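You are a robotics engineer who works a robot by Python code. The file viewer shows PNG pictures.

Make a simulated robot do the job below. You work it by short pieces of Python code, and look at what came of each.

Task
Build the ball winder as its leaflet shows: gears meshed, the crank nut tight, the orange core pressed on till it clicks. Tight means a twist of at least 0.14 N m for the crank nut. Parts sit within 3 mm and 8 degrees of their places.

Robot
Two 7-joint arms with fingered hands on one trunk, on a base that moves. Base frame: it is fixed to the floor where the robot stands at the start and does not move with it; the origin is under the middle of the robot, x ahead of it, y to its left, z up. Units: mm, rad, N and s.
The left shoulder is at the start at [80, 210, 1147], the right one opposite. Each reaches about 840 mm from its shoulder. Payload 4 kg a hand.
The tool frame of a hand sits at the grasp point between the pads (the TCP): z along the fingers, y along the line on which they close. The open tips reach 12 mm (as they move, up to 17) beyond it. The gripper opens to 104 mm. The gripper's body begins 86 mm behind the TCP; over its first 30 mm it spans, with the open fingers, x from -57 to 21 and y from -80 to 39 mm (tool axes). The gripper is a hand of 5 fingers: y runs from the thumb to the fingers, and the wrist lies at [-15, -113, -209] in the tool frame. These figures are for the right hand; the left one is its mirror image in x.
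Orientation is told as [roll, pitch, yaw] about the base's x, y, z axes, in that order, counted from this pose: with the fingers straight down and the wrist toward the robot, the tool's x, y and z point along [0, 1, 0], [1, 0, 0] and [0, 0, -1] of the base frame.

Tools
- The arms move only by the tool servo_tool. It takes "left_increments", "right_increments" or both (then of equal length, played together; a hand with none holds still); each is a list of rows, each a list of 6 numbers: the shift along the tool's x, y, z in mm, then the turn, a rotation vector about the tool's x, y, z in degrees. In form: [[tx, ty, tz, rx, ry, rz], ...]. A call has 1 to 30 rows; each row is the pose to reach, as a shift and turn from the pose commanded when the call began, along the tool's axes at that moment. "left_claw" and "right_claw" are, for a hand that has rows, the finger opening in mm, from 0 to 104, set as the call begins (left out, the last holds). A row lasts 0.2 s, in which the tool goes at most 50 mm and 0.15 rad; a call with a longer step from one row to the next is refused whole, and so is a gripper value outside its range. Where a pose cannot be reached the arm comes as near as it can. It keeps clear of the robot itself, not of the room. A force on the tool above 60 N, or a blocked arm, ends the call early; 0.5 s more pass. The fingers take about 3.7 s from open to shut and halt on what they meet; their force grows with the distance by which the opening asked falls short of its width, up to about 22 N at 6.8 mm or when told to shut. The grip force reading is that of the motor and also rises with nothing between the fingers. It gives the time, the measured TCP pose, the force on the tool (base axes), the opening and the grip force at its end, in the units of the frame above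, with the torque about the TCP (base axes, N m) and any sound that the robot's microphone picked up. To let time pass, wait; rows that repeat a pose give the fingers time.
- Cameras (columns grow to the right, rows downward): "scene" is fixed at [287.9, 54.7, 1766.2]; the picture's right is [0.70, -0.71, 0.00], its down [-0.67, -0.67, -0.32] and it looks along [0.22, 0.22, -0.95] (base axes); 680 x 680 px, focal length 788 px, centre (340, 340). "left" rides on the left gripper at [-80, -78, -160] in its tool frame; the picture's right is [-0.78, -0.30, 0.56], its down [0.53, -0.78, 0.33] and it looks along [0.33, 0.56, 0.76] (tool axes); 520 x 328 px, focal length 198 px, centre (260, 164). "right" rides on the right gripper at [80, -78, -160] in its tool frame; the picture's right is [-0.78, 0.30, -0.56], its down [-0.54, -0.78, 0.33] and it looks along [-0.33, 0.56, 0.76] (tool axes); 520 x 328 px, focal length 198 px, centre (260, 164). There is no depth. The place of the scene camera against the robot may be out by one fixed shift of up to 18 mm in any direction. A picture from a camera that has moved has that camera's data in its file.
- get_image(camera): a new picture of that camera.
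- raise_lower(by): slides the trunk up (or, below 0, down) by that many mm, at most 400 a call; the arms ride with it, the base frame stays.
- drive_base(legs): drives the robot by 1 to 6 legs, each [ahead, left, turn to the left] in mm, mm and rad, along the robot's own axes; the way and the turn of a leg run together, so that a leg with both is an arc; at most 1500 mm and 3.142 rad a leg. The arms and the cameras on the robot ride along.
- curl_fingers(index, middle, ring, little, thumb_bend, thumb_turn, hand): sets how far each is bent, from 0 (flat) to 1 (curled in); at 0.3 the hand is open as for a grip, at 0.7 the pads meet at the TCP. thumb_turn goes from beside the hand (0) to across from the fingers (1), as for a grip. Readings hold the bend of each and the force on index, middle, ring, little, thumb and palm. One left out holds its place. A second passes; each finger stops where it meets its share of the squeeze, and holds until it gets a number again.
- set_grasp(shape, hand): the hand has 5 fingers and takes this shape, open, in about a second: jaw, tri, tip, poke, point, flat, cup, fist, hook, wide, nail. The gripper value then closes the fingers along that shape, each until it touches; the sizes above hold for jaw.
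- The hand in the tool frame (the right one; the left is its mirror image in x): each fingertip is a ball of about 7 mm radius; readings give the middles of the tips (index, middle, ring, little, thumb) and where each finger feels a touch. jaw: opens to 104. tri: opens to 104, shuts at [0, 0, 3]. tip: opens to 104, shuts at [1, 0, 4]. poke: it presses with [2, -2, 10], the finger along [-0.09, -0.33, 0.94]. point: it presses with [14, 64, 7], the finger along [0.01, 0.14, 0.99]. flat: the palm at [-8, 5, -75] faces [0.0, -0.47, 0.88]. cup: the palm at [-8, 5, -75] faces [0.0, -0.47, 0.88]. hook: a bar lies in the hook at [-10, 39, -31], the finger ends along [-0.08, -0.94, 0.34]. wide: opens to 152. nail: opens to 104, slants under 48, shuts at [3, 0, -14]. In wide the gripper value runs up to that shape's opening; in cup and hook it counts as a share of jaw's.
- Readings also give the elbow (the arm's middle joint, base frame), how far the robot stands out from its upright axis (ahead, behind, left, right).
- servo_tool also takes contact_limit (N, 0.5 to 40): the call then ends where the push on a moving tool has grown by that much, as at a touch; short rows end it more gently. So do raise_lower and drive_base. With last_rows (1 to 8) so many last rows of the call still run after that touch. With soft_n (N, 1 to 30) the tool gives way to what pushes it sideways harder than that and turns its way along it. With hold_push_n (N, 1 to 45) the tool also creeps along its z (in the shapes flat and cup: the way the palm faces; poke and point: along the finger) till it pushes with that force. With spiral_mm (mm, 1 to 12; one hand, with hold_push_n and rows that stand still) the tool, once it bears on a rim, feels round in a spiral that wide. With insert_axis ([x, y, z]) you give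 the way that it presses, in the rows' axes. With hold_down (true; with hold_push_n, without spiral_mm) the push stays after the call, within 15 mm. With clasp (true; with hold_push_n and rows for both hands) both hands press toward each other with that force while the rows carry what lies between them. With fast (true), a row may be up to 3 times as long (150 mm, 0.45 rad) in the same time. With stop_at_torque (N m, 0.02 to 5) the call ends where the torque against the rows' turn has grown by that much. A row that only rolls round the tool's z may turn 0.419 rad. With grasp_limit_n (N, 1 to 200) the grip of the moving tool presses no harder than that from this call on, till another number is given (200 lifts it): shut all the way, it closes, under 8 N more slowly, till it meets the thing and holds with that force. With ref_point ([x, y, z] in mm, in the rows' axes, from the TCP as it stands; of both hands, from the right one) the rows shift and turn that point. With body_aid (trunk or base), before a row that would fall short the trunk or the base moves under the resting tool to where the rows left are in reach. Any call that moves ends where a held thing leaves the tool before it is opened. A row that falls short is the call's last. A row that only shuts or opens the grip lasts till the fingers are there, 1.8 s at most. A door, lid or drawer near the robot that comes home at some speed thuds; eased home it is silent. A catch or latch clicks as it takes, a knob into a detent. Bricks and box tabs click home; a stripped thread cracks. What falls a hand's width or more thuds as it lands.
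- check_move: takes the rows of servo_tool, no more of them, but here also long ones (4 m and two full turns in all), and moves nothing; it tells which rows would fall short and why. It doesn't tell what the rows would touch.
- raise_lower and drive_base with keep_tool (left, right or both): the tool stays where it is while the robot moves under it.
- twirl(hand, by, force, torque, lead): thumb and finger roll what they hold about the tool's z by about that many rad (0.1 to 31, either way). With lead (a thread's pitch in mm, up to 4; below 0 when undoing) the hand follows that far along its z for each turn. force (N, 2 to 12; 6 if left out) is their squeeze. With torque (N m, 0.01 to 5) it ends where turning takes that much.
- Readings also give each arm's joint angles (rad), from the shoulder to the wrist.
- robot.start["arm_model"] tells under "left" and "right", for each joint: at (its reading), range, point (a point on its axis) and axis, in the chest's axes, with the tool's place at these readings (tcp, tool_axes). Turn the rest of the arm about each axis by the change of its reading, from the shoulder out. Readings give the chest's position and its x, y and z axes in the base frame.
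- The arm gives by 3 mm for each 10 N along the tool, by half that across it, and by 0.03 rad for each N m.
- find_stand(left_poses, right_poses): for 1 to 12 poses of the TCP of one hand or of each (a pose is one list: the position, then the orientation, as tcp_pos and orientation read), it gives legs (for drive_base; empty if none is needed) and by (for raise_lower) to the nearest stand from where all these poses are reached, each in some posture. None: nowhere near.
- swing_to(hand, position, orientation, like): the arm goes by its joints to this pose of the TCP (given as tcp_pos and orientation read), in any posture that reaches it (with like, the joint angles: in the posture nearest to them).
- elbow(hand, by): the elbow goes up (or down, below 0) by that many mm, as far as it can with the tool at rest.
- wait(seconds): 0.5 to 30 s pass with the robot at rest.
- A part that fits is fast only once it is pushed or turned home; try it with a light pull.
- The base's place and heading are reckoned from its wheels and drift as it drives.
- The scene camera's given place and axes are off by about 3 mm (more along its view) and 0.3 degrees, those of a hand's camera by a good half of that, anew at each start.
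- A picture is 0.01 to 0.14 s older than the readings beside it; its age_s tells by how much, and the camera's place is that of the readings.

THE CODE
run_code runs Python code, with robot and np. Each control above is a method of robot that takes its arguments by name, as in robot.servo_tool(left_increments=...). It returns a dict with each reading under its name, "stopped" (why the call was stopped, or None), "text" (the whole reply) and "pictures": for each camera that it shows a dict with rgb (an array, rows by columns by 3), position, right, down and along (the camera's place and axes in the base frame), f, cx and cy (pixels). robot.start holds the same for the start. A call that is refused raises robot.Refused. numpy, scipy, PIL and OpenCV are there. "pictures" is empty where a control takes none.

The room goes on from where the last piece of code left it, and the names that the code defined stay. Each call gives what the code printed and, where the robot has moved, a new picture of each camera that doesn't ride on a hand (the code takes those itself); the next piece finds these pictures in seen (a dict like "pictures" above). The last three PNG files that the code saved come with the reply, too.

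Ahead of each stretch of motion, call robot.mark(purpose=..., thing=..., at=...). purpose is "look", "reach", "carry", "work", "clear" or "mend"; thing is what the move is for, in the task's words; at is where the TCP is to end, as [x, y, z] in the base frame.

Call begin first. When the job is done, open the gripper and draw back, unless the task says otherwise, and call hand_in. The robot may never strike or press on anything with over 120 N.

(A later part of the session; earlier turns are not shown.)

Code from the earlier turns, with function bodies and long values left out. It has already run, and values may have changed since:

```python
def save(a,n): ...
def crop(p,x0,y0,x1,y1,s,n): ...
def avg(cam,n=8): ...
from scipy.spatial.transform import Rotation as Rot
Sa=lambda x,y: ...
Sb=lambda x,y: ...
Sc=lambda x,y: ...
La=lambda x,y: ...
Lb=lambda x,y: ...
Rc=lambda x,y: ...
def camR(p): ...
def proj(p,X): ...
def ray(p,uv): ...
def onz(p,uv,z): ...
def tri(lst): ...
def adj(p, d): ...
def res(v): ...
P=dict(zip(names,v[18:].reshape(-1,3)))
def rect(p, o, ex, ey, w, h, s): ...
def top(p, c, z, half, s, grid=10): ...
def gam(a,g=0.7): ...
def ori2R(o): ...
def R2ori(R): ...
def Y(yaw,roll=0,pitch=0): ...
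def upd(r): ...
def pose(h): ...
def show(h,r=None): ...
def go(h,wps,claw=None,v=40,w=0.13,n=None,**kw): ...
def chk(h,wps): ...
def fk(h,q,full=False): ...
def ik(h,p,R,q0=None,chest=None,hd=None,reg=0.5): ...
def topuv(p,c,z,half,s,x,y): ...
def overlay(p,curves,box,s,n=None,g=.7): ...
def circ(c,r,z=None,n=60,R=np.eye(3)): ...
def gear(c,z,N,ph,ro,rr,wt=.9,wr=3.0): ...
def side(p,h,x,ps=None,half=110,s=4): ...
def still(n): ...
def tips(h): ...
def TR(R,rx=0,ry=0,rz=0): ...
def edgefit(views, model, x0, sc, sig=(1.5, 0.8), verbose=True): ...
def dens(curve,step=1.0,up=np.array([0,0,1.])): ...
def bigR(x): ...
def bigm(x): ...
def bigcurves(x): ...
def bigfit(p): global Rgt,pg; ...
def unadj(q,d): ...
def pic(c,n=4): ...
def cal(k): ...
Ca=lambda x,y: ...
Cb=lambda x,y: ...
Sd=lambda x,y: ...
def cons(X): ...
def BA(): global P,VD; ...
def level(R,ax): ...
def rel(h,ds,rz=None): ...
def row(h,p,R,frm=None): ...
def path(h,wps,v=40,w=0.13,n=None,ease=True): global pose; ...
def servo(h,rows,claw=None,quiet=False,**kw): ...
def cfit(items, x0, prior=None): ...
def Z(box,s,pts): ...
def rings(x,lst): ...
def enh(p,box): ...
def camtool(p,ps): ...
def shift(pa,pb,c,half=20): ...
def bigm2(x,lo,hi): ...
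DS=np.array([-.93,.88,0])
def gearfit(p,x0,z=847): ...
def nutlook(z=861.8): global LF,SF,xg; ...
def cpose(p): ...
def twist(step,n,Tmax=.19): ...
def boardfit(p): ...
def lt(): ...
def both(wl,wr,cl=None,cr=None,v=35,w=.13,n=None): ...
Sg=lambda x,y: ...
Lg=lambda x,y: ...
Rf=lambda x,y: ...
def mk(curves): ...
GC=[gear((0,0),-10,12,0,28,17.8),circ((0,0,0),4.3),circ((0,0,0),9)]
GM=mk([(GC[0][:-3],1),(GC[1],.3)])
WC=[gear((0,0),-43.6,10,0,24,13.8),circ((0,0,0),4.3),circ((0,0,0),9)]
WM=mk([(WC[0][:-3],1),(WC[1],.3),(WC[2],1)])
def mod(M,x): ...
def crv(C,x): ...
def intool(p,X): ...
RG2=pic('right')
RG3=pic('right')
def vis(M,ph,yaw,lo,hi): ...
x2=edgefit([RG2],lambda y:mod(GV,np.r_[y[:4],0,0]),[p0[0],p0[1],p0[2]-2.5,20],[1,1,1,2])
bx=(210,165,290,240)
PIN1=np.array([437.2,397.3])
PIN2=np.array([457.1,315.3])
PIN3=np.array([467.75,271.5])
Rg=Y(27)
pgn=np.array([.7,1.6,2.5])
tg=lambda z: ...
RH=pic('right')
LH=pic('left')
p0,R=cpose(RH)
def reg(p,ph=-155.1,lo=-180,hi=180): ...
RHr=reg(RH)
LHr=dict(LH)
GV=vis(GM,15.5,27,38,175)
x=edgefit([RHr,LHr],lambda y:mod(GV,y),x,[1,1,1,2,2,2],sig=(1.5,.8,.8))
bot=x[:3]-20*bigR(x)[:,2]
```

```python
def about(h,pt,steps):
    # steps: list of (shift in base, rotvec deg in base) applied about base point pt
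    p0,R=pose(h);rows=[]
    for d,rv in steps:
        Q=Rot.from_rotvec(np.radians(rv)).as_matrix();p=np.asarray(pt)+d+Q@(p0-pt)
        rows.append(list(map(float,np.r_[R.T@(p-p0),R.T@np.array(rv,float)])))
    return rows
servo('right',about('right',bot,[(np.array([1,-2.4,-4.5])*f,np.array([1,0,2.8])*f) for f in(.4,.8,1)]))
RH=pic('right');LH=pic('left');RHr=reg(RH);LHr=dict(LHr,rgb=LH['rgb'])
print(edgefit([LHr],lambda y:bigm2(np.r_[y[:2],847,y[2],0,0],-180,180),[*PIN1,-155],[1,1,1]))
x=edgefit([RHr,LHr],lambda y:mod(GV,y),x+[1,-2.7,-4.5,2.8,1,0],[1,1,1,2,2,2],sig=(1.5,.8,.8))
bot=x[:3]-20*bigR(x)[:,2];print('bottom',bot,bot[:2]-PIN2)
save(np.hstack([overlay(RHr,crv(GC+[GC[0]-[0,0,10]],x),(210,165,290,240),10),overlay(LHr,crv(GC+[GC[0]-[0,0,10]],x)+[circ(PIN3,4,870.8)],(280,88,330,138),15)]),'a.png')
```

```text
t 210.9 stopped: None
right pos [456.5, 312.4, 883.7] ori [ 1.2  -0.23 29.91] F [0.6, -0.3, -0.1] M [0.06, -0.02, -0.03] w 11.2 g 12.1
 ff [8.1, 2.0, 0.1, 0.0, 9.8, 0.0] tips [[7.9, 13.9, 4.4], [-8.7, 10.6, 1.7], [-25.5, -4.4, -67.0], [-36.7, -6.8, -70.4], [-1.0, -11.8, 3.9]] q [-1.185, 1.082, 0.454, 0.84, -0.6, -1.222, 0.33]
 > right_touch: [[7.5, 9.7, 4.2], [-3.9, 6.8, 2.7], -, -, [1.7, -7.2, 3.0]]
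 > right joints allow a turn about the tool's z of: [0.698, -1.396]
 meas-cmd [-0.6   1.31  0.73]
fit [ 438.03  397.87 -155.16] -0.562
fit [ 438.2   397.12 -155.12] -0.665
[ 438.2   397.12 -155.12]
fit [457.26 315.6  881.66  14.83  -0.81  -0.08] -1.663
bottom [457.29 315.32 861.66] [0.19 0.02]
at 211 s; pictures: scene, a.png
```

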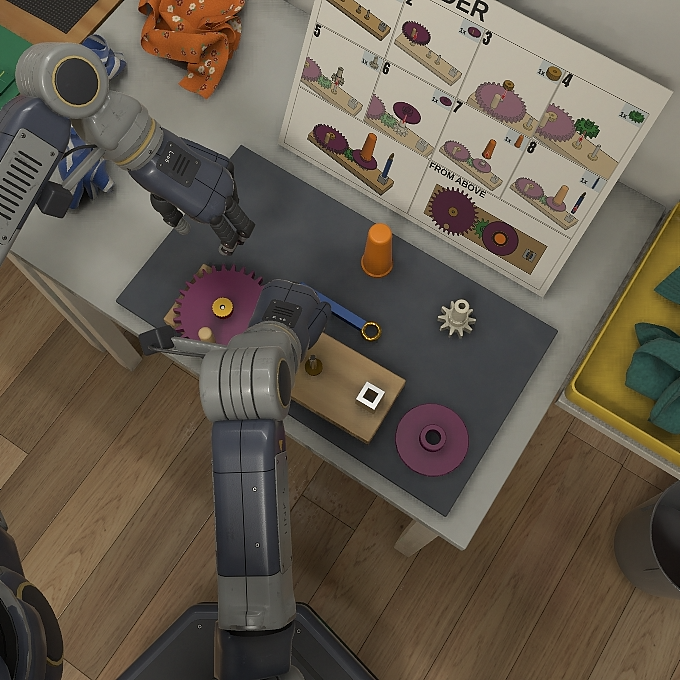

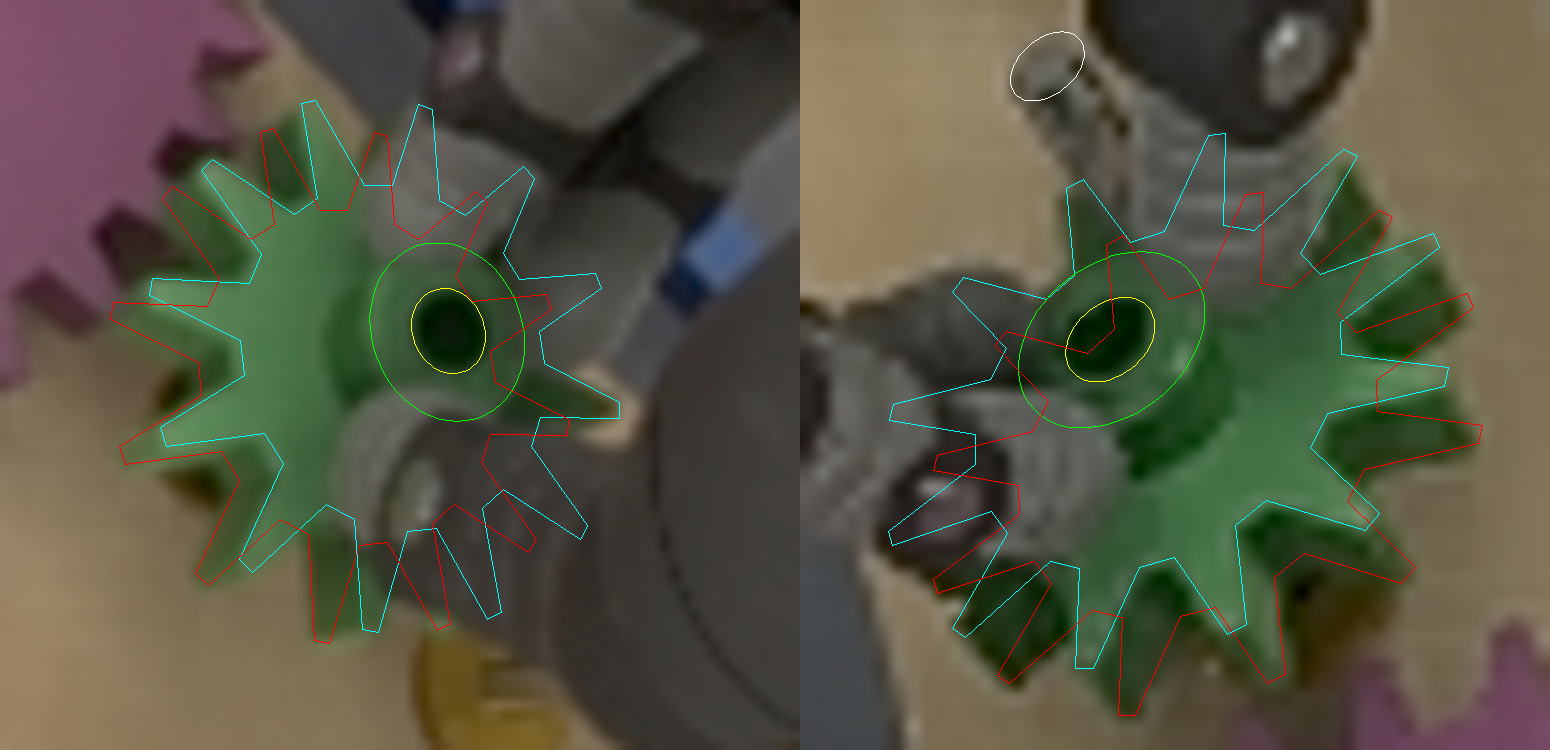

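```python
servo('right',rel('right',[(-.2,.1,-z) for z in (1.2,2.4,3.6,5,8,11,13.5,15.5,18,21,24,26,27.5,29)]),contact_limit=3)
def gcheck(x0):
    global RH,LH,RHr,LHr,x
    RH=pic('right');LH=pic('left');RHr=reg(RH);LHr=dict(LHr,rgb=LH['rgb'])
    x=edgefit([RHr,LHr],lambda y:mod(GV,y),x0,[1,1,1,2,2,2],sig=(1.5,.8,.8))
    bot=x[:3]-20*bigR(x)[:,2];print('bottom',bot,bot[:2]-PIN2)
    save(np.hstack([overlay(RHr,crv(GC,x),(210,165,290,240),10),overlay(LHr,crv(GC,x),(285,98,335,148),15)]),'a.png')
gcheck(np.r_[PIN2,pose('right')[0][2]-2.8,x[3:]])
```

```text
t 214.2 stopped: stopped in row 14 (right hand): the force on the tool changed by as much as was asked; the commanded pose now lies on the row's line, as far along as the tool got
right pos [456.6, 313.3, 859.2] ori [ 1.15 -0.23 30.02] F [1.0, 0.4, -0.3] M [0.02, -0.01, 0.0] w 11.5 g 11.9
 ff [8.5, 3.0, 0.0, 0.1, 10.4, 0.1] tips [[9.0, 13.1, 4.2], [-8.7, 10.6, 1.7], [-25.5, -4.4, -67.0], [-36.7, -6.8, -70.4], [-0.9, -11.5, 3.7]] q [-1.18, 1.047, 0.452, 0.813, -0.592, -1.171, 0.351]
 > right_touch: [[5.7, 8.0, 4.0], [-4.9, 7.3, 2.8], -, -, [1.1, -8.3, 2.9]]
 > right joints allow a turn about the tool's z of: [0.698, -1.222]
 > stopped in row 14 (right hand): the force on the tool changed by as much as was asked; the commanded pose now lies on the row's line, as far along as the tool got
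 meas-cmd [0. 0. 0.]
fit [ 437.98  398.83 -155.69] -0.579
fit [457.59 314.37 855.31  17.54   2.78   1.62] -1.332
bottom [457.03 315.34 835.34] [-0.07  0.04]
at 214 s; pictures: scene, a.png
```

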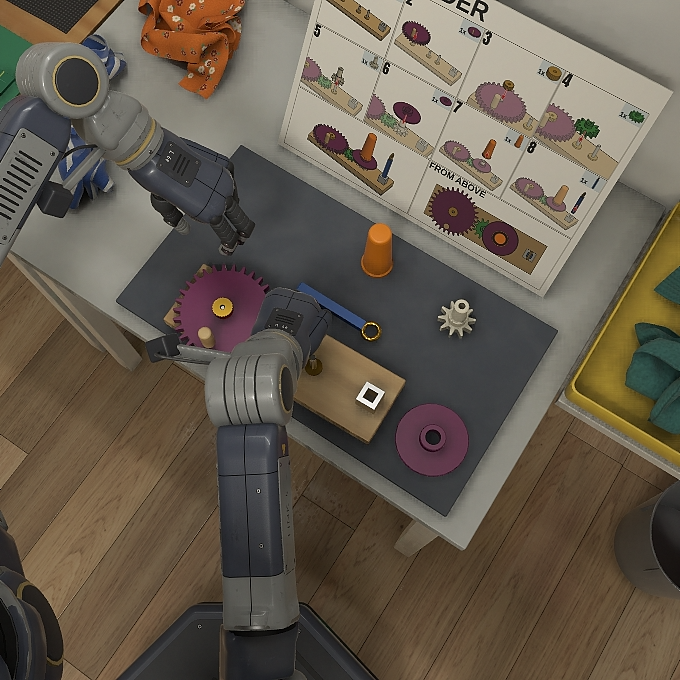

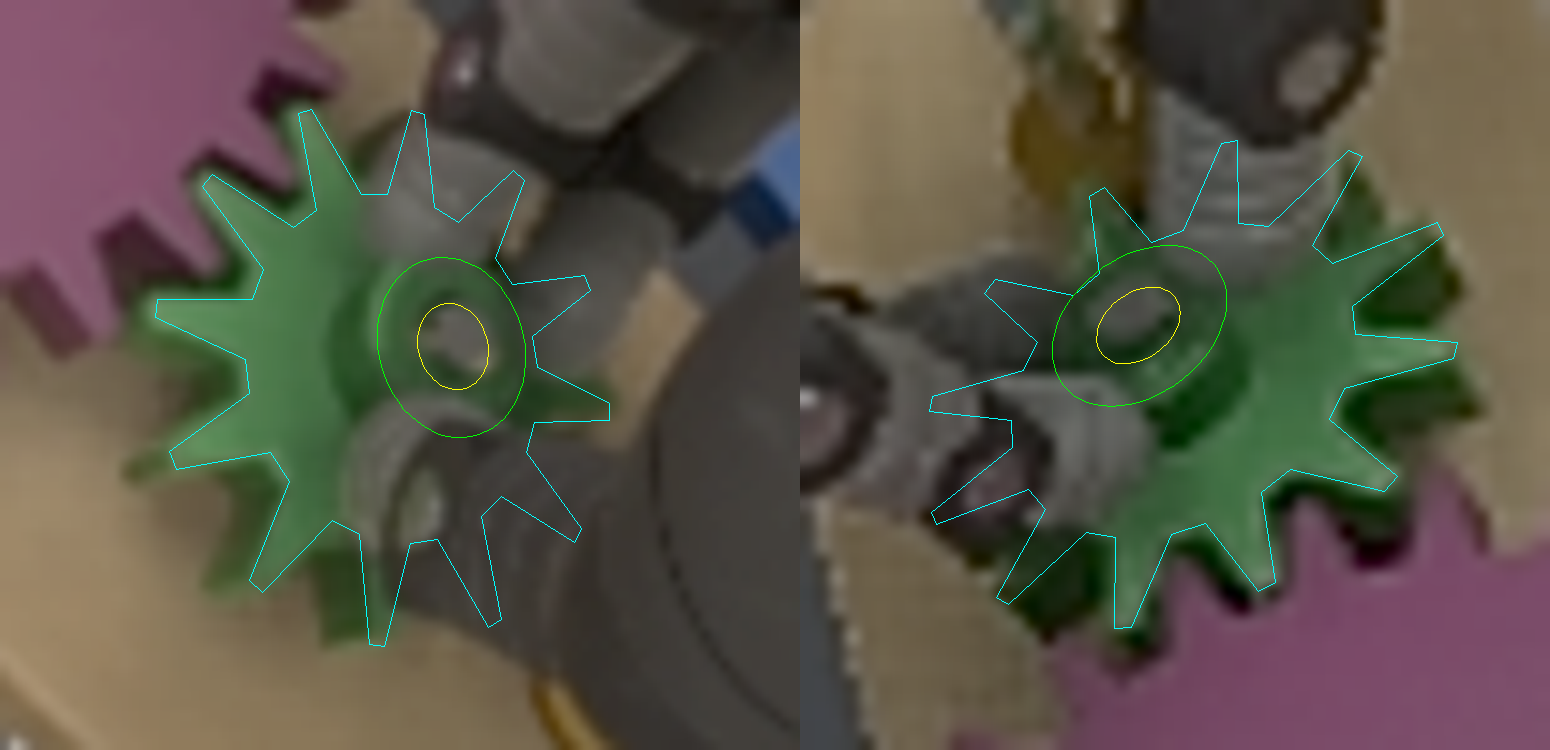

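```python
robot.mark(purpose='clear',thing='green gear',at=[458,311,900])
servo('right',still(1),claw=27)
W=P['white']+DS;D=P['disc']+DS
robot.mark(purpose='reach',thing='white spindle gear',at=[645,192,848])
both([((474,446,936),Y(-65)),((540,345,935),Y(-62))],[((458,311,900),Y(30)),((503,135,895),Y(26)),((D[0],D[1],855),Y(25))],cl=34,cr=46,v=30)
go('left',[((635,205,918),Y(-58)),((W[0],W[1],882),Y(-57))],v=30)
LI=pic('left');RI=pic('right');SI=pic('scene')
xgr=edgefit([SI],lambda y:mod(GM,np.r_[y[:2],854.7,y[2],0,0]),[*PIN2,15.5],[1,1,2])
xg=edgefit([SI],lambda y:bigm2(np.r_[y[:2],847,y[2],0,0],-180,180),[*PIN1,-155],[1,1,1])
y=edgefit([LI],lambda y:mod(WM,np.r_[y[:2],862.1,y[2],0,0]),[W[0],W[1],20],[1,1,2]);t=intool(LI,[y[0],y[1],862.1]);print(t)
overlay(LI,crv(WC,np.r_[y[:2],862.1,y[2],0,0]),(220,150,330,250),9,'a.png')
overlay(SI,crv(GC,np.r_[xgr[:2],854.7,xgr[2],0,0]),(240,305,340,390),10,'b.png')
```

```text
t 215.5 stopped: None
right pos [456.9, 313.7, 859.3] ori [ 1.2  -0.17 29.79] F [0.3, 0.3, -1.1] M [-0.01, 0.01, -0.03] w 25.9 g 0.1
 ff [0.1, 0.0, 0.0, 0.1, 0.0, 0.0] tips [[8.0, 21.3, 3.3], [-9.0, 20.7, 3.7], [-25.4, -6.7, -57.1], [-36.2, -8.3, -64.2], [0.2, -21.2, 2.9]] q [-1.18, 1.049, 0.45, 0.81, -0.593, -1.169, 0.353]
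 > left_mean force: [0.22, 0.12, 0.02]
 > right_mean force: [0.04, 0.0, 0.32]
 > right joints allow a turn about the tool's z of: [0.698, -1.222]
 meas-cmd [0.3 0.4 0.1]
t 218.2 stopped: None
left pos [541.1, 345.9, 934.9] ori [ -0.06   0.   -61.99] F [0.2, 0.0, -0.2] M [0.0, -0.01, 0.01] w 34.3 g 0.1
 ff [0.1, 0.0, 0.1, 0.1, 0.0, 0.1] tips [[-9.0, 23.9, 3.9], [9.1, 24.1, 3.9], [25.6, -6.9, -55.4], [36.9, -7.6, -62.4], [0.3, -25.1, 3.2]] q [1.051, 1.326, -1.194, 1.145, 1.745, -1.473, -1.042]
 meas-cmd [ 1.1  0.9 -0.1]
t 218.2 stopped: None
right pos [508.6, 110.2, 854.6] ori [-0.06 -0.23 24.92] F [0.5, -0.6, -1.0] M [-0.01, -0.01, -0.02] w 43.9 g 0.0
 ff [0.0, 0.0, 0.0, 0.0, 0.0, 0.1] tips [[8.3, 29.3, 3.9], [-9.5, 30.3, 4.4], [-25.2, -7.3, -54.6], [-37.2, -8.3, -62.1], [-0.5, -31.3, 2.2]] q [-1.04, 0.723, 0.581, 1.44, -0.387, -1.386, -0.045]
 > left joints allow a turn about the tool's z of: [1.047, -4.014]
 > right joints allow a turn about the tool's z of: [1.92, -2.094]
 meas-cmd [-1.21  1.02 -0.4 ]
t 220.4 stopped: None
left pos [644.8, 191.5, 882.6] ori [  0.17  -0.17 -57.01] F [-1.1, -0.1, 0.5] M [-0.01, 0.01, -0.02] w 34.3 g 0.1
 ff [0.0, 0.1, 0.0, 0.0, 0.1, 0.0] tips [[-9.0, 23.9, 3.9], [9.1, 24.1, 3.9], [25.6, -6.9, -55.4], [36.9, -7.6, -62.4], [0.3, -25.1, 3.2]] q [0.593, 1.304, -1.26, 0.902, 1.627, -1.169, -0.826]
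 > left joints allow a turn about the tool's z of: [0.524, -2.793]
 meas-cmd [ 0.09 -0.2   0.6 ]
fit [456.77 316.31  18.39] -0.847
fit [ 436.99  397.4  -155.65] -0.624
fit [644.58 190.51  21.07] -0.851
[-0.67 -1.43 19.09]
at 220 s; pictures: scene, a.png, b.png
```

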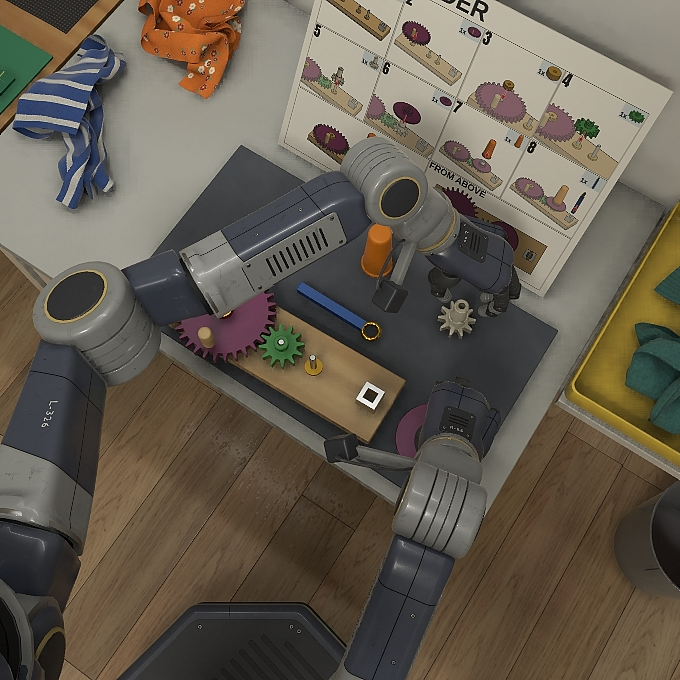

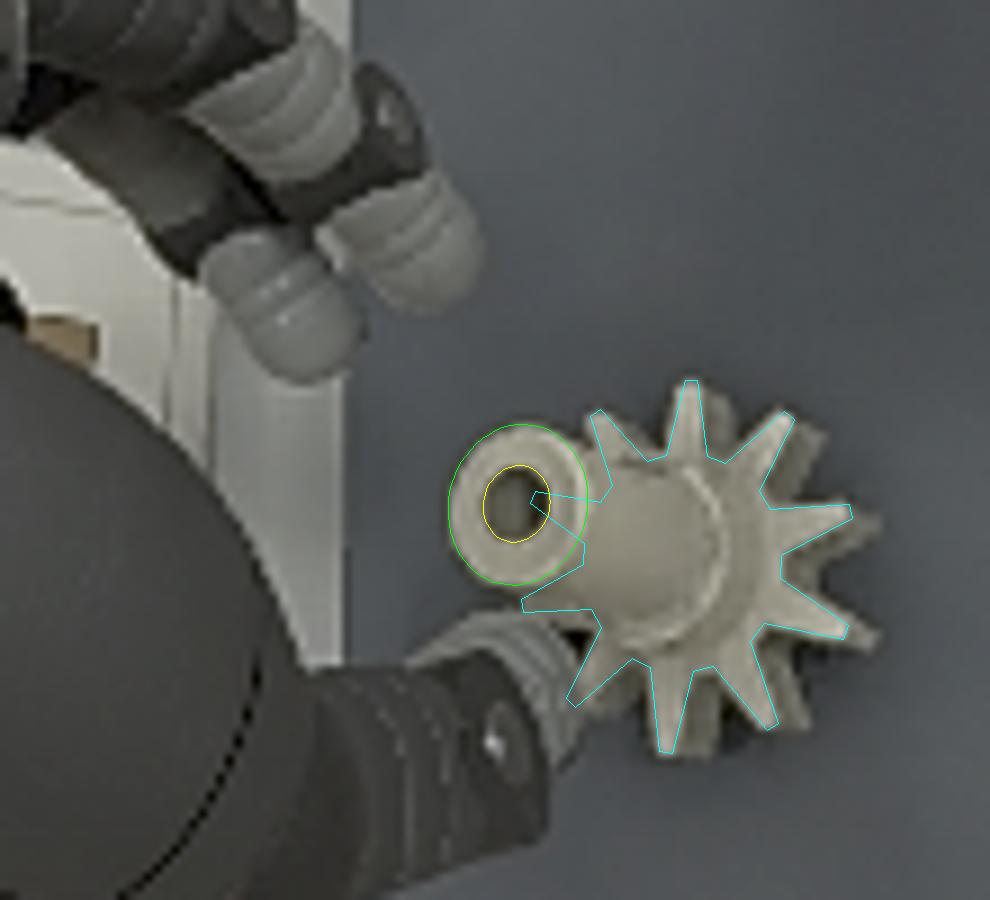

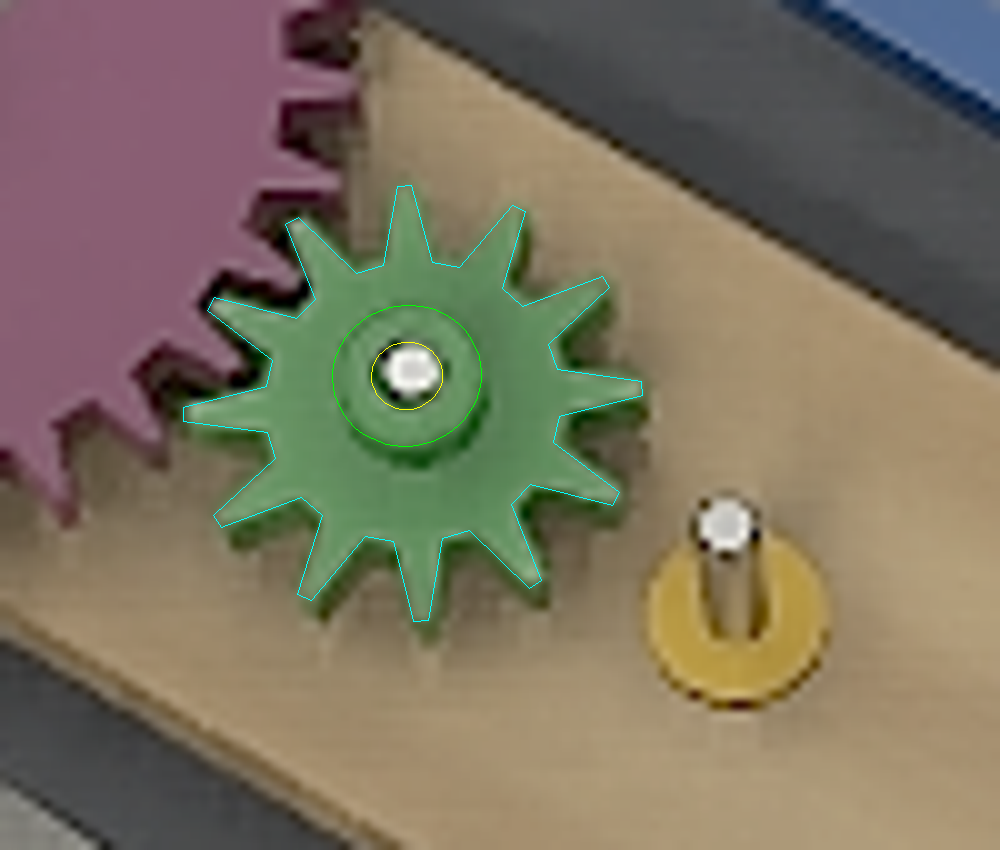

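```python
print(onz(SI,(240+40.9,305+36.9),859.3),onz(SI,(240+72.7,305+52.4),870.8))
d=np.array([t[0]+.7,t[1]+1.0,33.5])
servo('left',[[d[0],d[1],z,0,0,0] for z in (6,16,26,31,33.5)],claw=28,quiet=True)
servo('left',still(2),claw=0,grasp_limit_n=14)
LI2=pic('left');WV=vis(WM,21,-57,215,320)
WV=(np.vstack([WV[0],dens(WC[2])[0]]),np.vstack([WV[1],dens(WC[2])[1]]))
x=edgefit([LI2],lambda y:mod(WV,np.r_[y[:2],862.1,y[2:]]),[y[0],y[1],21,0,0],[1,1,2,1,1]);print(intool(LI2,[x[0],x[1],862.1]))
overlay(LI2,crv(WC,np.r_[x[:2],862.1,x[2:]]),(220,150,330,250),9,'a.png')
```

```text
[456.7  315.43 859.3 ] [467.88 271.58 870.8 ]
t 223.4 stopped: None
left pos [645.9, 190.5, 849.2] ori [  0.17  -0.17 -57.01] F [-0.2, 0.0, -0.6] M [0.02, -0.01, 0.0] w 9.6 g 9.9
 ff [5.2, 3.8, 0.0, 0.0, 8.5, 0.1] tips [[-8.8, 12.8, 3.5], [9.0, 10.5, 3.5], [25.3, -7.2, -60.3], [35.8, -8.2, -67.4], [-0.4, -11.7, 3.3]] q [0.585, 1.25, -1.283, 0.867, 1.623, -1.117, -0.876]
 > left_mean force: [-0.04, 0.01, 0.01]
 > left_touch: [[-7.7, 9.9, 3.9], [5.4, 6.9, 3.0], -, -, [-1.3, -6.1, 3.2]]
 > right_mean force: [0.13, 0.16, -0.08]
 > left joints allow a turn about the tool's z of: [0.524, -2.793]
 meas-cmd [ 1.4  -1.58  0.7 ]
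fit [646.53 188.17  21.17   0.88   0.1 ] -0.822
[ -1.56   3.43 -13.54]
at 223 s; pictures: scene, a.png
```

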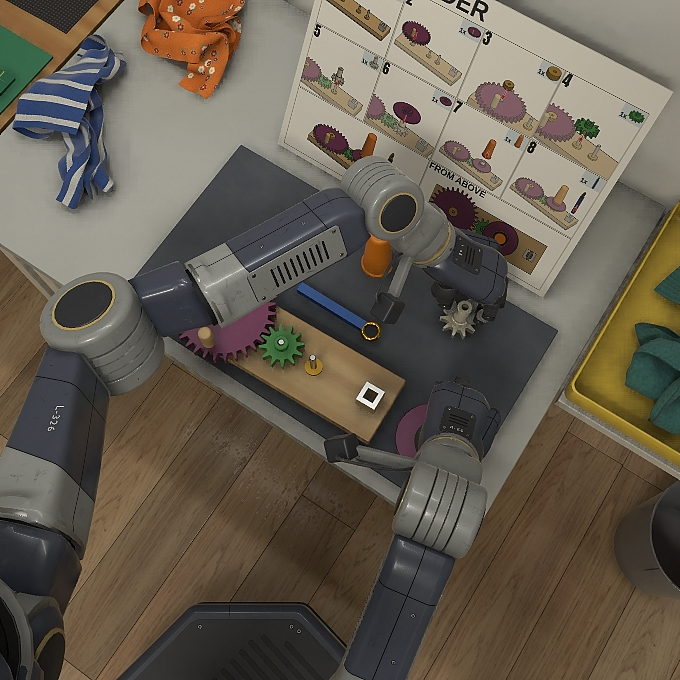

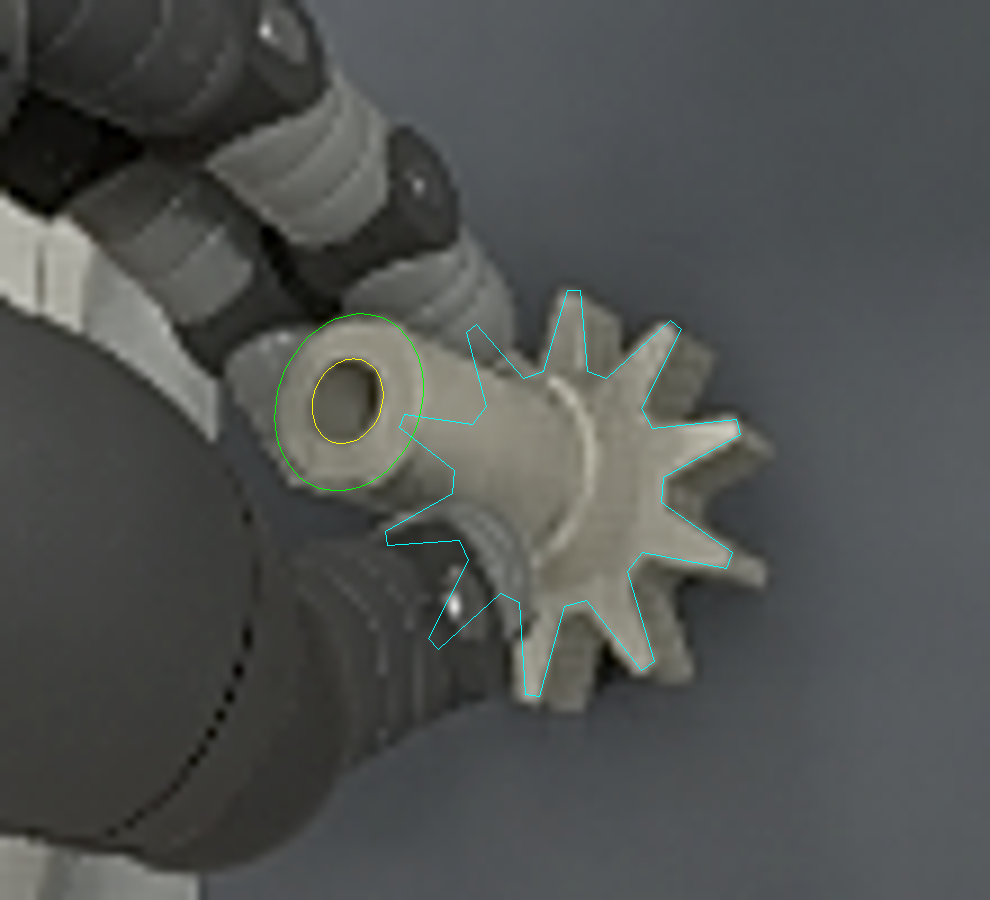

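```python
robot.mark(purpose='carry',thing='white spindle gear',at=[468,274,875])
pw=np.array([-1.5,3.2,-13.5]);Rg=Y(-70);tg=lambda zb:np.r_[PIN3,zb+53.6]-Rg@pw
go('left',[((640,198,890),Y(-58)),((575,250,926),Y(-64)),(tg(888)+[4,-1,0],Rg),(tg(876.5),Rg)],v=28)
def wcheck(x0):
    global LJ,SJ,RJ,LJr,x,bot
    LJ=pic('left');SJ=pic('scene');RJ=pic('right');LJr=reg(LJ,-155.6,-30,100)
    x=edgefit([LJr,SJ],lambda y:mod(WV,y),x0,[1,1,1,2,1.5,1.5],sig=(2,1.2,.8,.8))
    bot=x[:3]-53.6*bigR(x)[:,2];print('bottom',bot,bot[:2]-PIN3)
    cv=crv(WC+[WC[0]-[0,0,10]],x)+[gear(PIN2,845.2,12,18.4,28,17.8)]+bigcurves(np.r_[PIN1,847,-155.6,0,0])[:1]
    overlay(LJr,cv,(230,165,400,328),7,'a.png');overlay(SJ,cv,(255,315,345,390),11,'b.png')
p0,R=pose('left');wcheck(np.r_[p0+R@pw,8,0,0]);crop(gam(RJ['rgb']),0,0,520,328,2,'c.png')
```

```text
t 225.9 stopped: None
left pos [468.3, 273.9, 915.4] ori [  0.    -0.23 -70.02] F [0.2, 0.1, 0.4] M [0.02, 0.01, 0.02] w 11.1 g 9.5
 ff [5.5, 3.2, 0.0, 0.0, 8.1, 0.0] tips [[-8.8, 12.8, 3.5], [9.0, 10.5, 3.5], [25.1, -4.2, -65.2], [37.1, -5.3, -71.5], [-0.2, -12.0, 1.9]] q [1.187, 1.218, -1.285, 1.546, 1.721, -1.438, -0.929]
 > left_touch: [[-7.3, 9.8, 3.5], [4.6, 6.6, 3.5], -, -, [-1.3, -7.3, 3.0]]
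 > left joints allow a turn about the tool's z of: [2.269, -3.491]
 meas-cmd [ 0.23 -1.12 -1.2 ]
fit [ 438.8   396.85 -155.99] -0.611
fit [466.82 270.61 930.35   6.17   1.05  -0.16] -1.406
bottom [466.97 271.59 876.76] [-0.78  0.09]
at 226 s; pictures: scene, a.png, b.png, c.png
```

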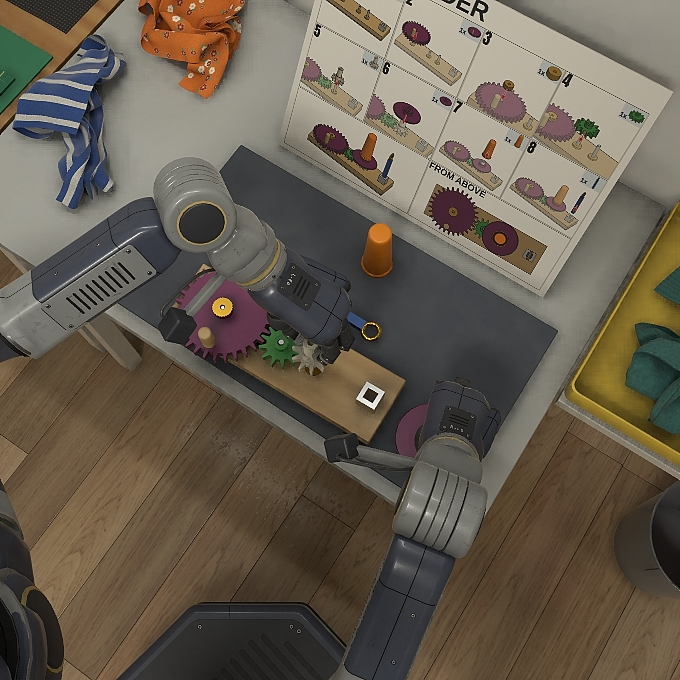

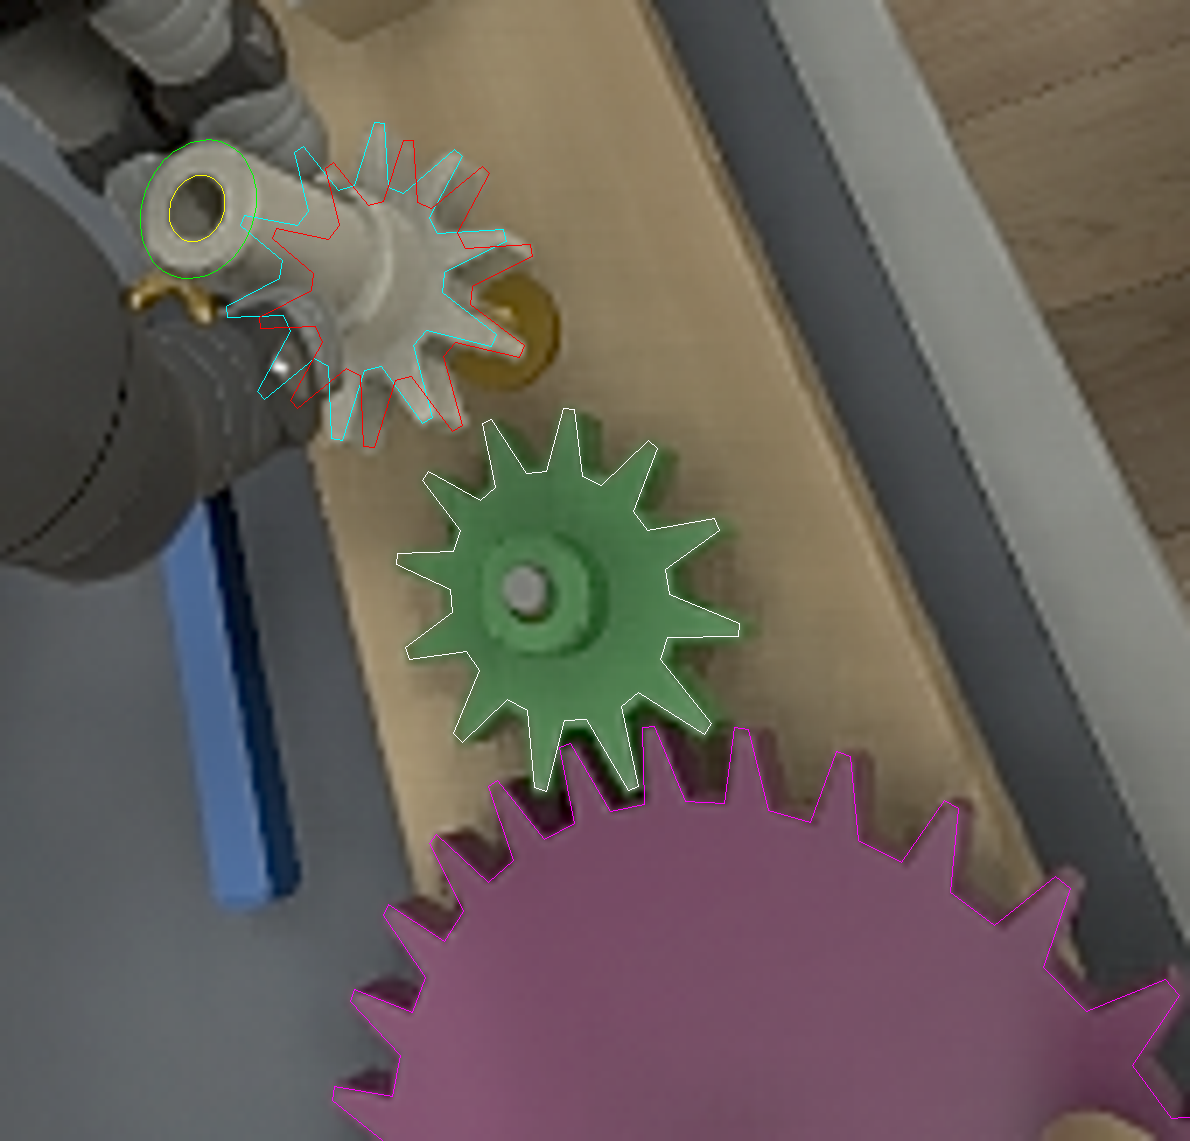

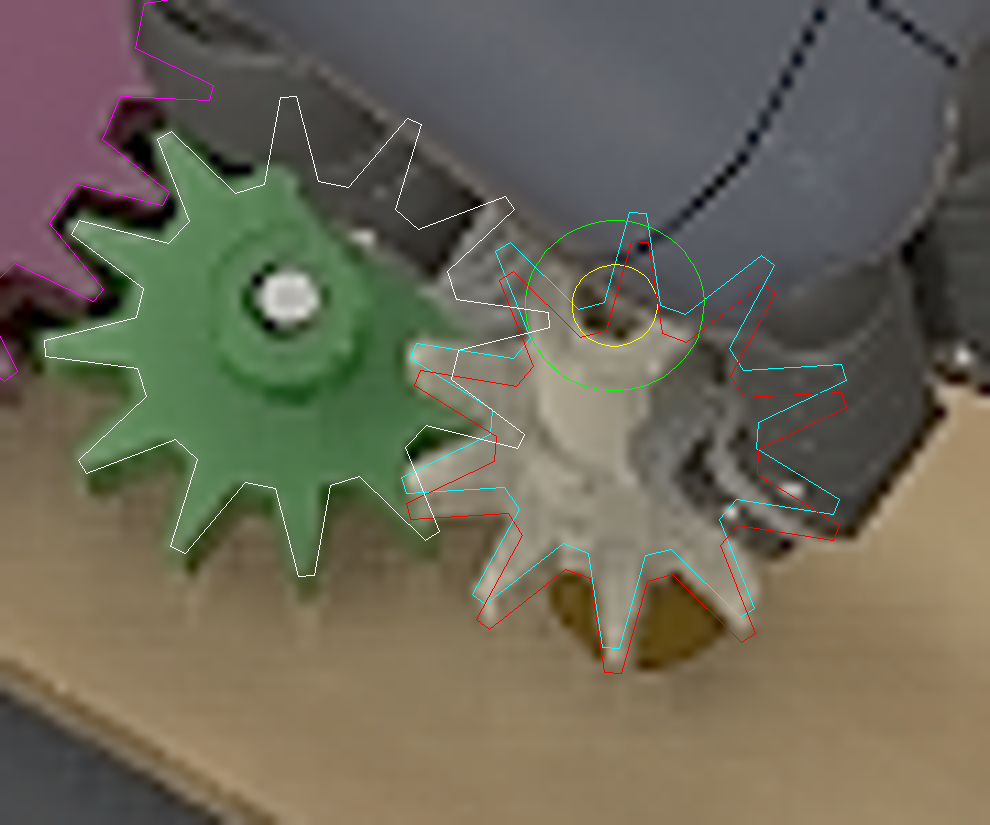

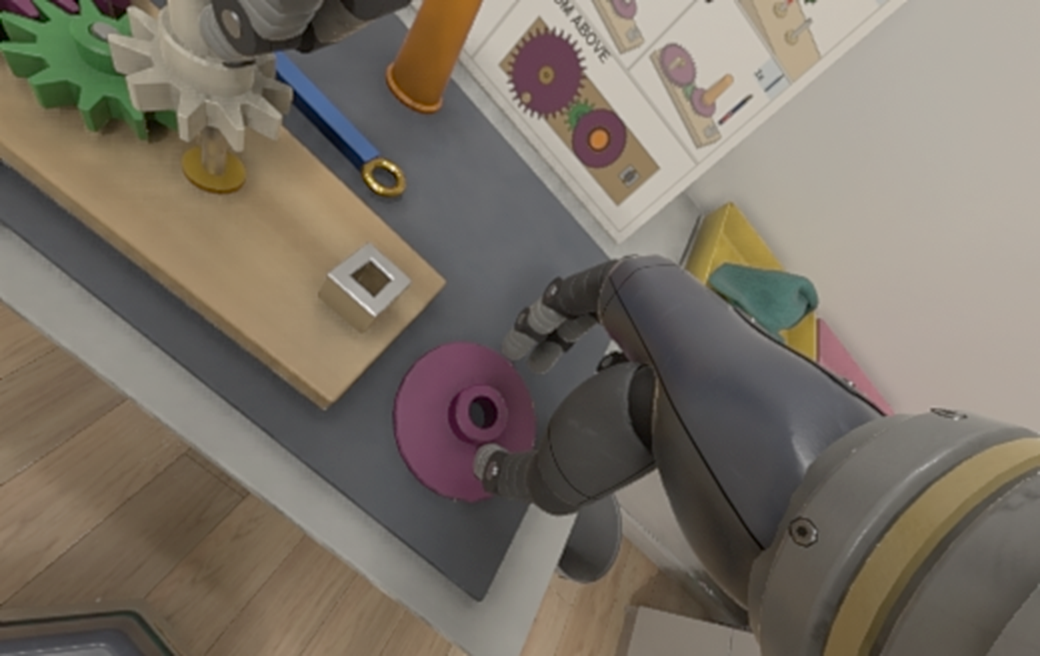

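```python
steps=[(np.array([.5,0,-1.5]),[-.5,0,1])]+[(np.array([.85,0,-z]),[-.9,.1,1.7]) for z in (3.3,4.8,6,7.2,8.5,11,15,20,25,29,31,33,36,39,41,42.5,44)]
servo('left',about('left',bot,steps),contact_limit=3)
p0,R=pose('left');wcheck(np.r_[PIN3,p0[2]+14.5,8,0,0])
```

```text
t 227.7 stopped: stopped in row 6 (left hand): the force on the tool changed by as much as was asked; the commanded pose now lies on the row's line, as far along as the tool got
left pos [469.3, 276.8, 911.4] ori [ -0.17  -0.92 -68.3 ] F [0.3, -0.7, 1.0] M [0.0, 0.01, 0.01] w 10.5 g 13.4
 ff [8.1, 4.6, 0.0, 0.0, 11.9, 0.0] tips [[-9.2, 12.7, 3.7], [9.0, 8.9, 4.2], [25.1, -4.2, -65.2], [37.1, -5.3, -71.5], [-0.1, -12.7, 3.8]] q [1.197, 1.201, -1.286, 1.545, 1.71, -1.424, -0.918]
 > left_touch: [[-6.7, 9.6, 3.4], [4.4, 7.8, 4.6], -, -, [-1.2, -6.9, 2.7]]
 > left joints allow a turn about the tool's z of: [2.269, -3.491]
 > stopped in row 6 (left hand): the force on the tool changed by as much as was asked; the commanded pose now lies on the row's line, as far along as the tool got
 meas-cmd [0. 0. 0.]
fit [ 439.    396.07 -156.02] -0.615
fit [468.48 272.78 925.34   7.19  -0.33   0.77] -1.414
bottom [467.76 272.47 871.74] [0.01 0.97]
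at 228 s; pictures: scene, a.png, b.png
```

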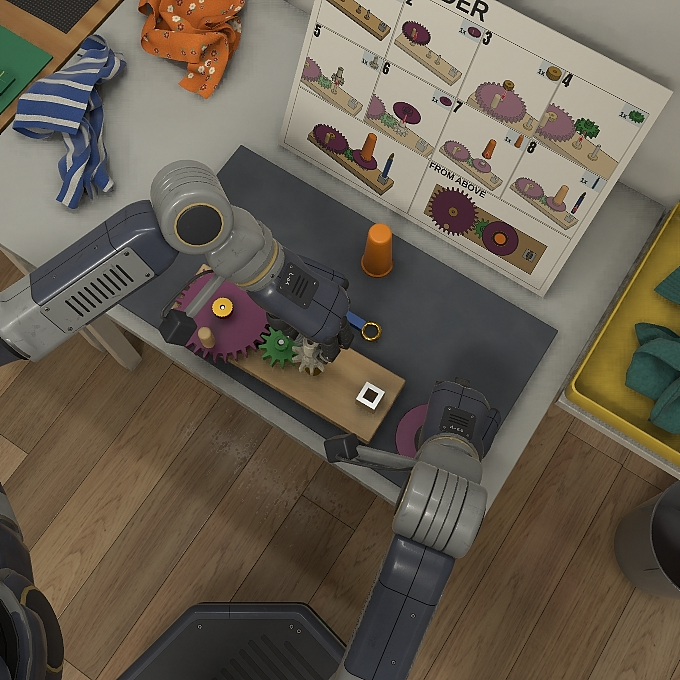

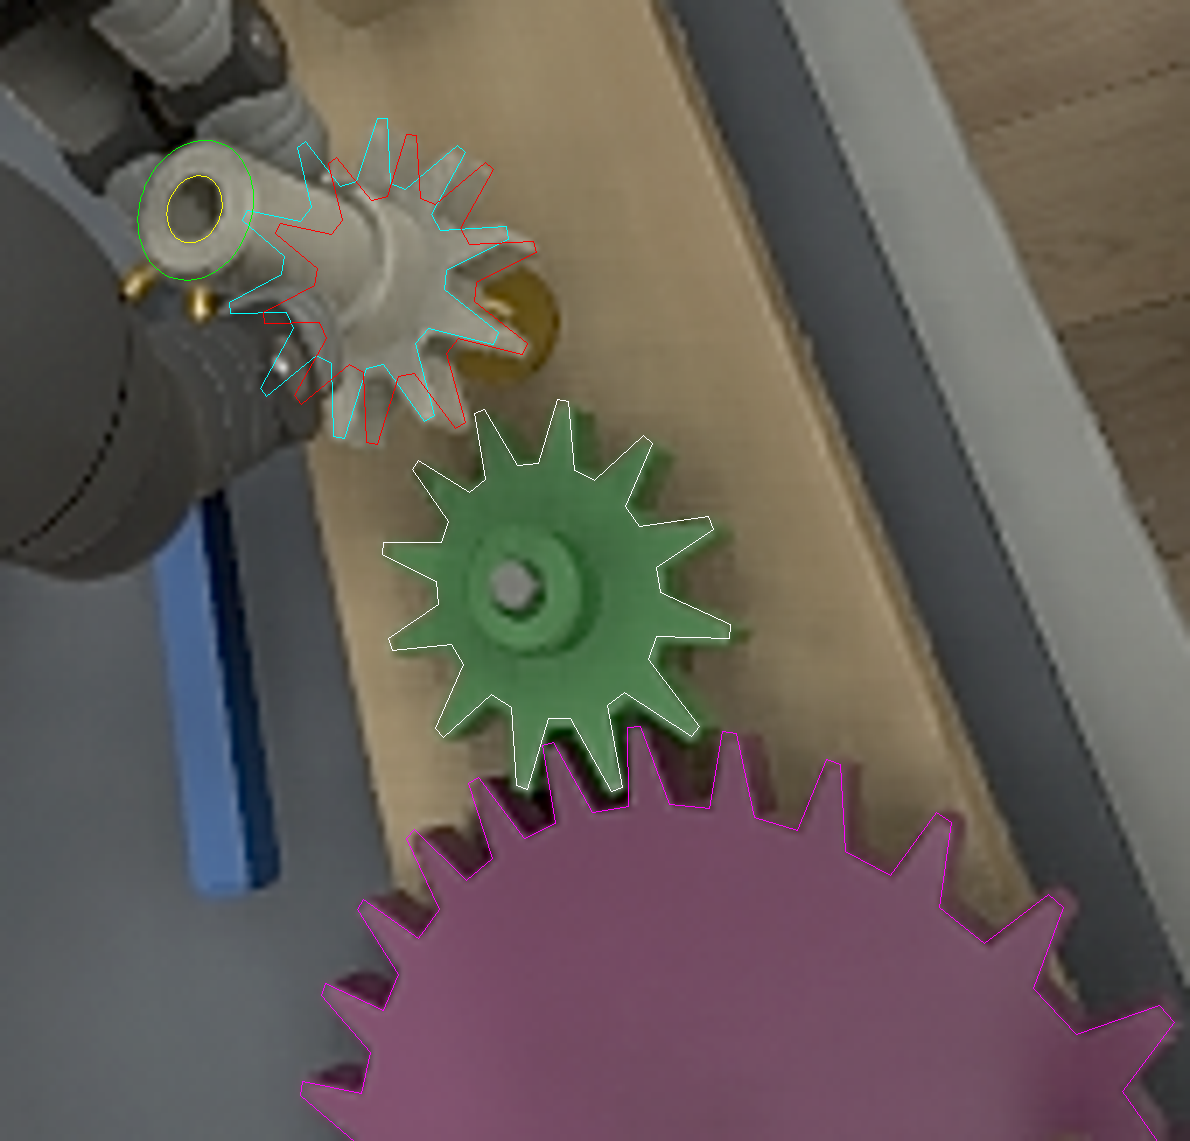

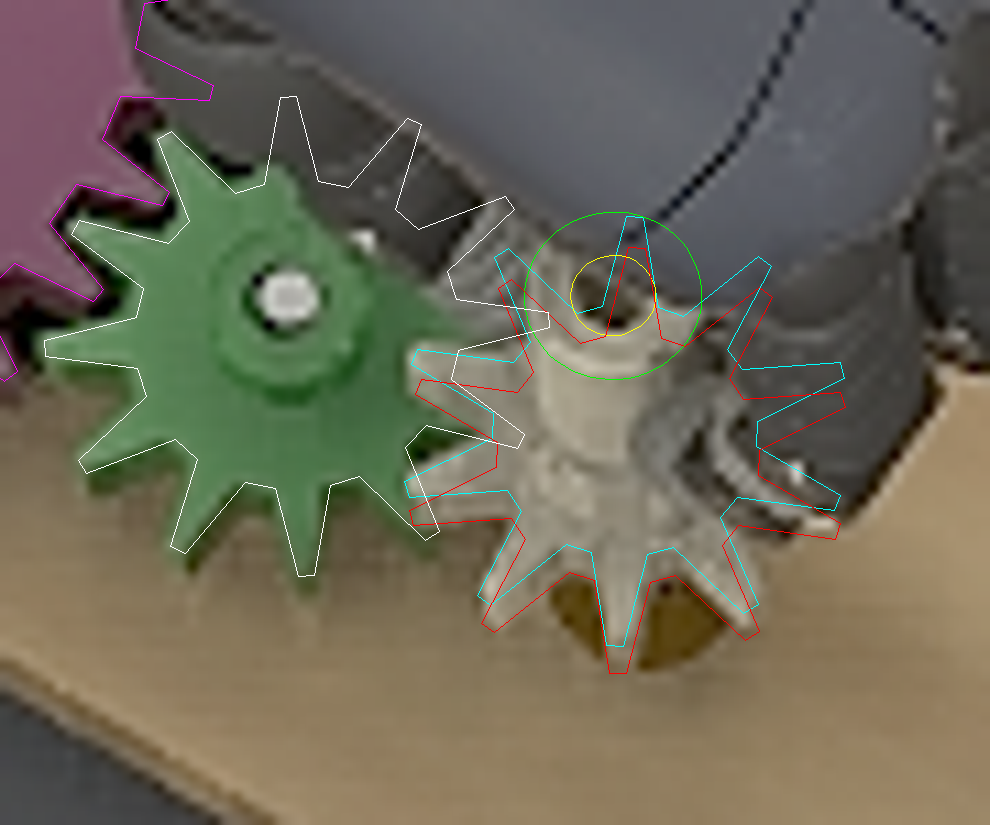

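```python
steps=[(np.array([.1,-.7,.5]),[0,-.2,0]),(np.array([.2,-1.25,.2]),[.1,-.4,.5])]+[(np.array([.2,-1.25,-z]),[.1,-.4,.5]) for z in (1,2.2,3.5,6,10,15,20,24,26,28,31,34,36,37.5,39)]
servo('left',about('left',bot,steps),contact_limit=3)
p0,R=pose('left');wcheck(np.r_[PIN3,p0[2]+14,8,0,0])
```

```text
t 231.7 stopped: stopped in row 17 (left hand): the force on the tool changed by as much as was asked; the commanded pose now lies on the row's line, as far along as the tool got
left pos [468.9, 273.9, 875.3] ori [  0.17  -0.74 -67.72] F [0.3, 1.0, 0.5] M [0.0, -0.01, 0.02] w 11.4 g 14.1
 ff [9.3, 5.0, 0.0, 0.0, 12.3, 0.0] tips [[-8.0, 14.2, 3.0], [9.0, 8.9, 4.2], [25.1, -4.2, -65.2], [37.1, -5.3, -71.5], [-0.1, -12.7, 3.8]] q [1.215, 1.122, -1.333, 1.541, 1.637, -1.379, -0.958]
 > left_touch: [[-6.4, 9.7, 3.1], [5.3, 6.0, 4.4], -, -, [-1.3, -6.2, 2.7]]
 > left joints allow a turn about the tool's z of: [2.269, -3.491]
 > stopped in row 17 (left hand): the force on the tool changed by as much as was asked; the commanded pose now lies on the row's line, as far along as the tool got
 meas-cmd [0. 0. 0.]
fit [ 439.34  397.08 -155.97] -0.586
fit [467.63 271.26 890.37  11.51  -0.47   0.65] -1.452
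bottom [467.02 270.82 836.78] [-0.73 -0.68]
at 232 s; pictures: scene, a.png, b.png
```

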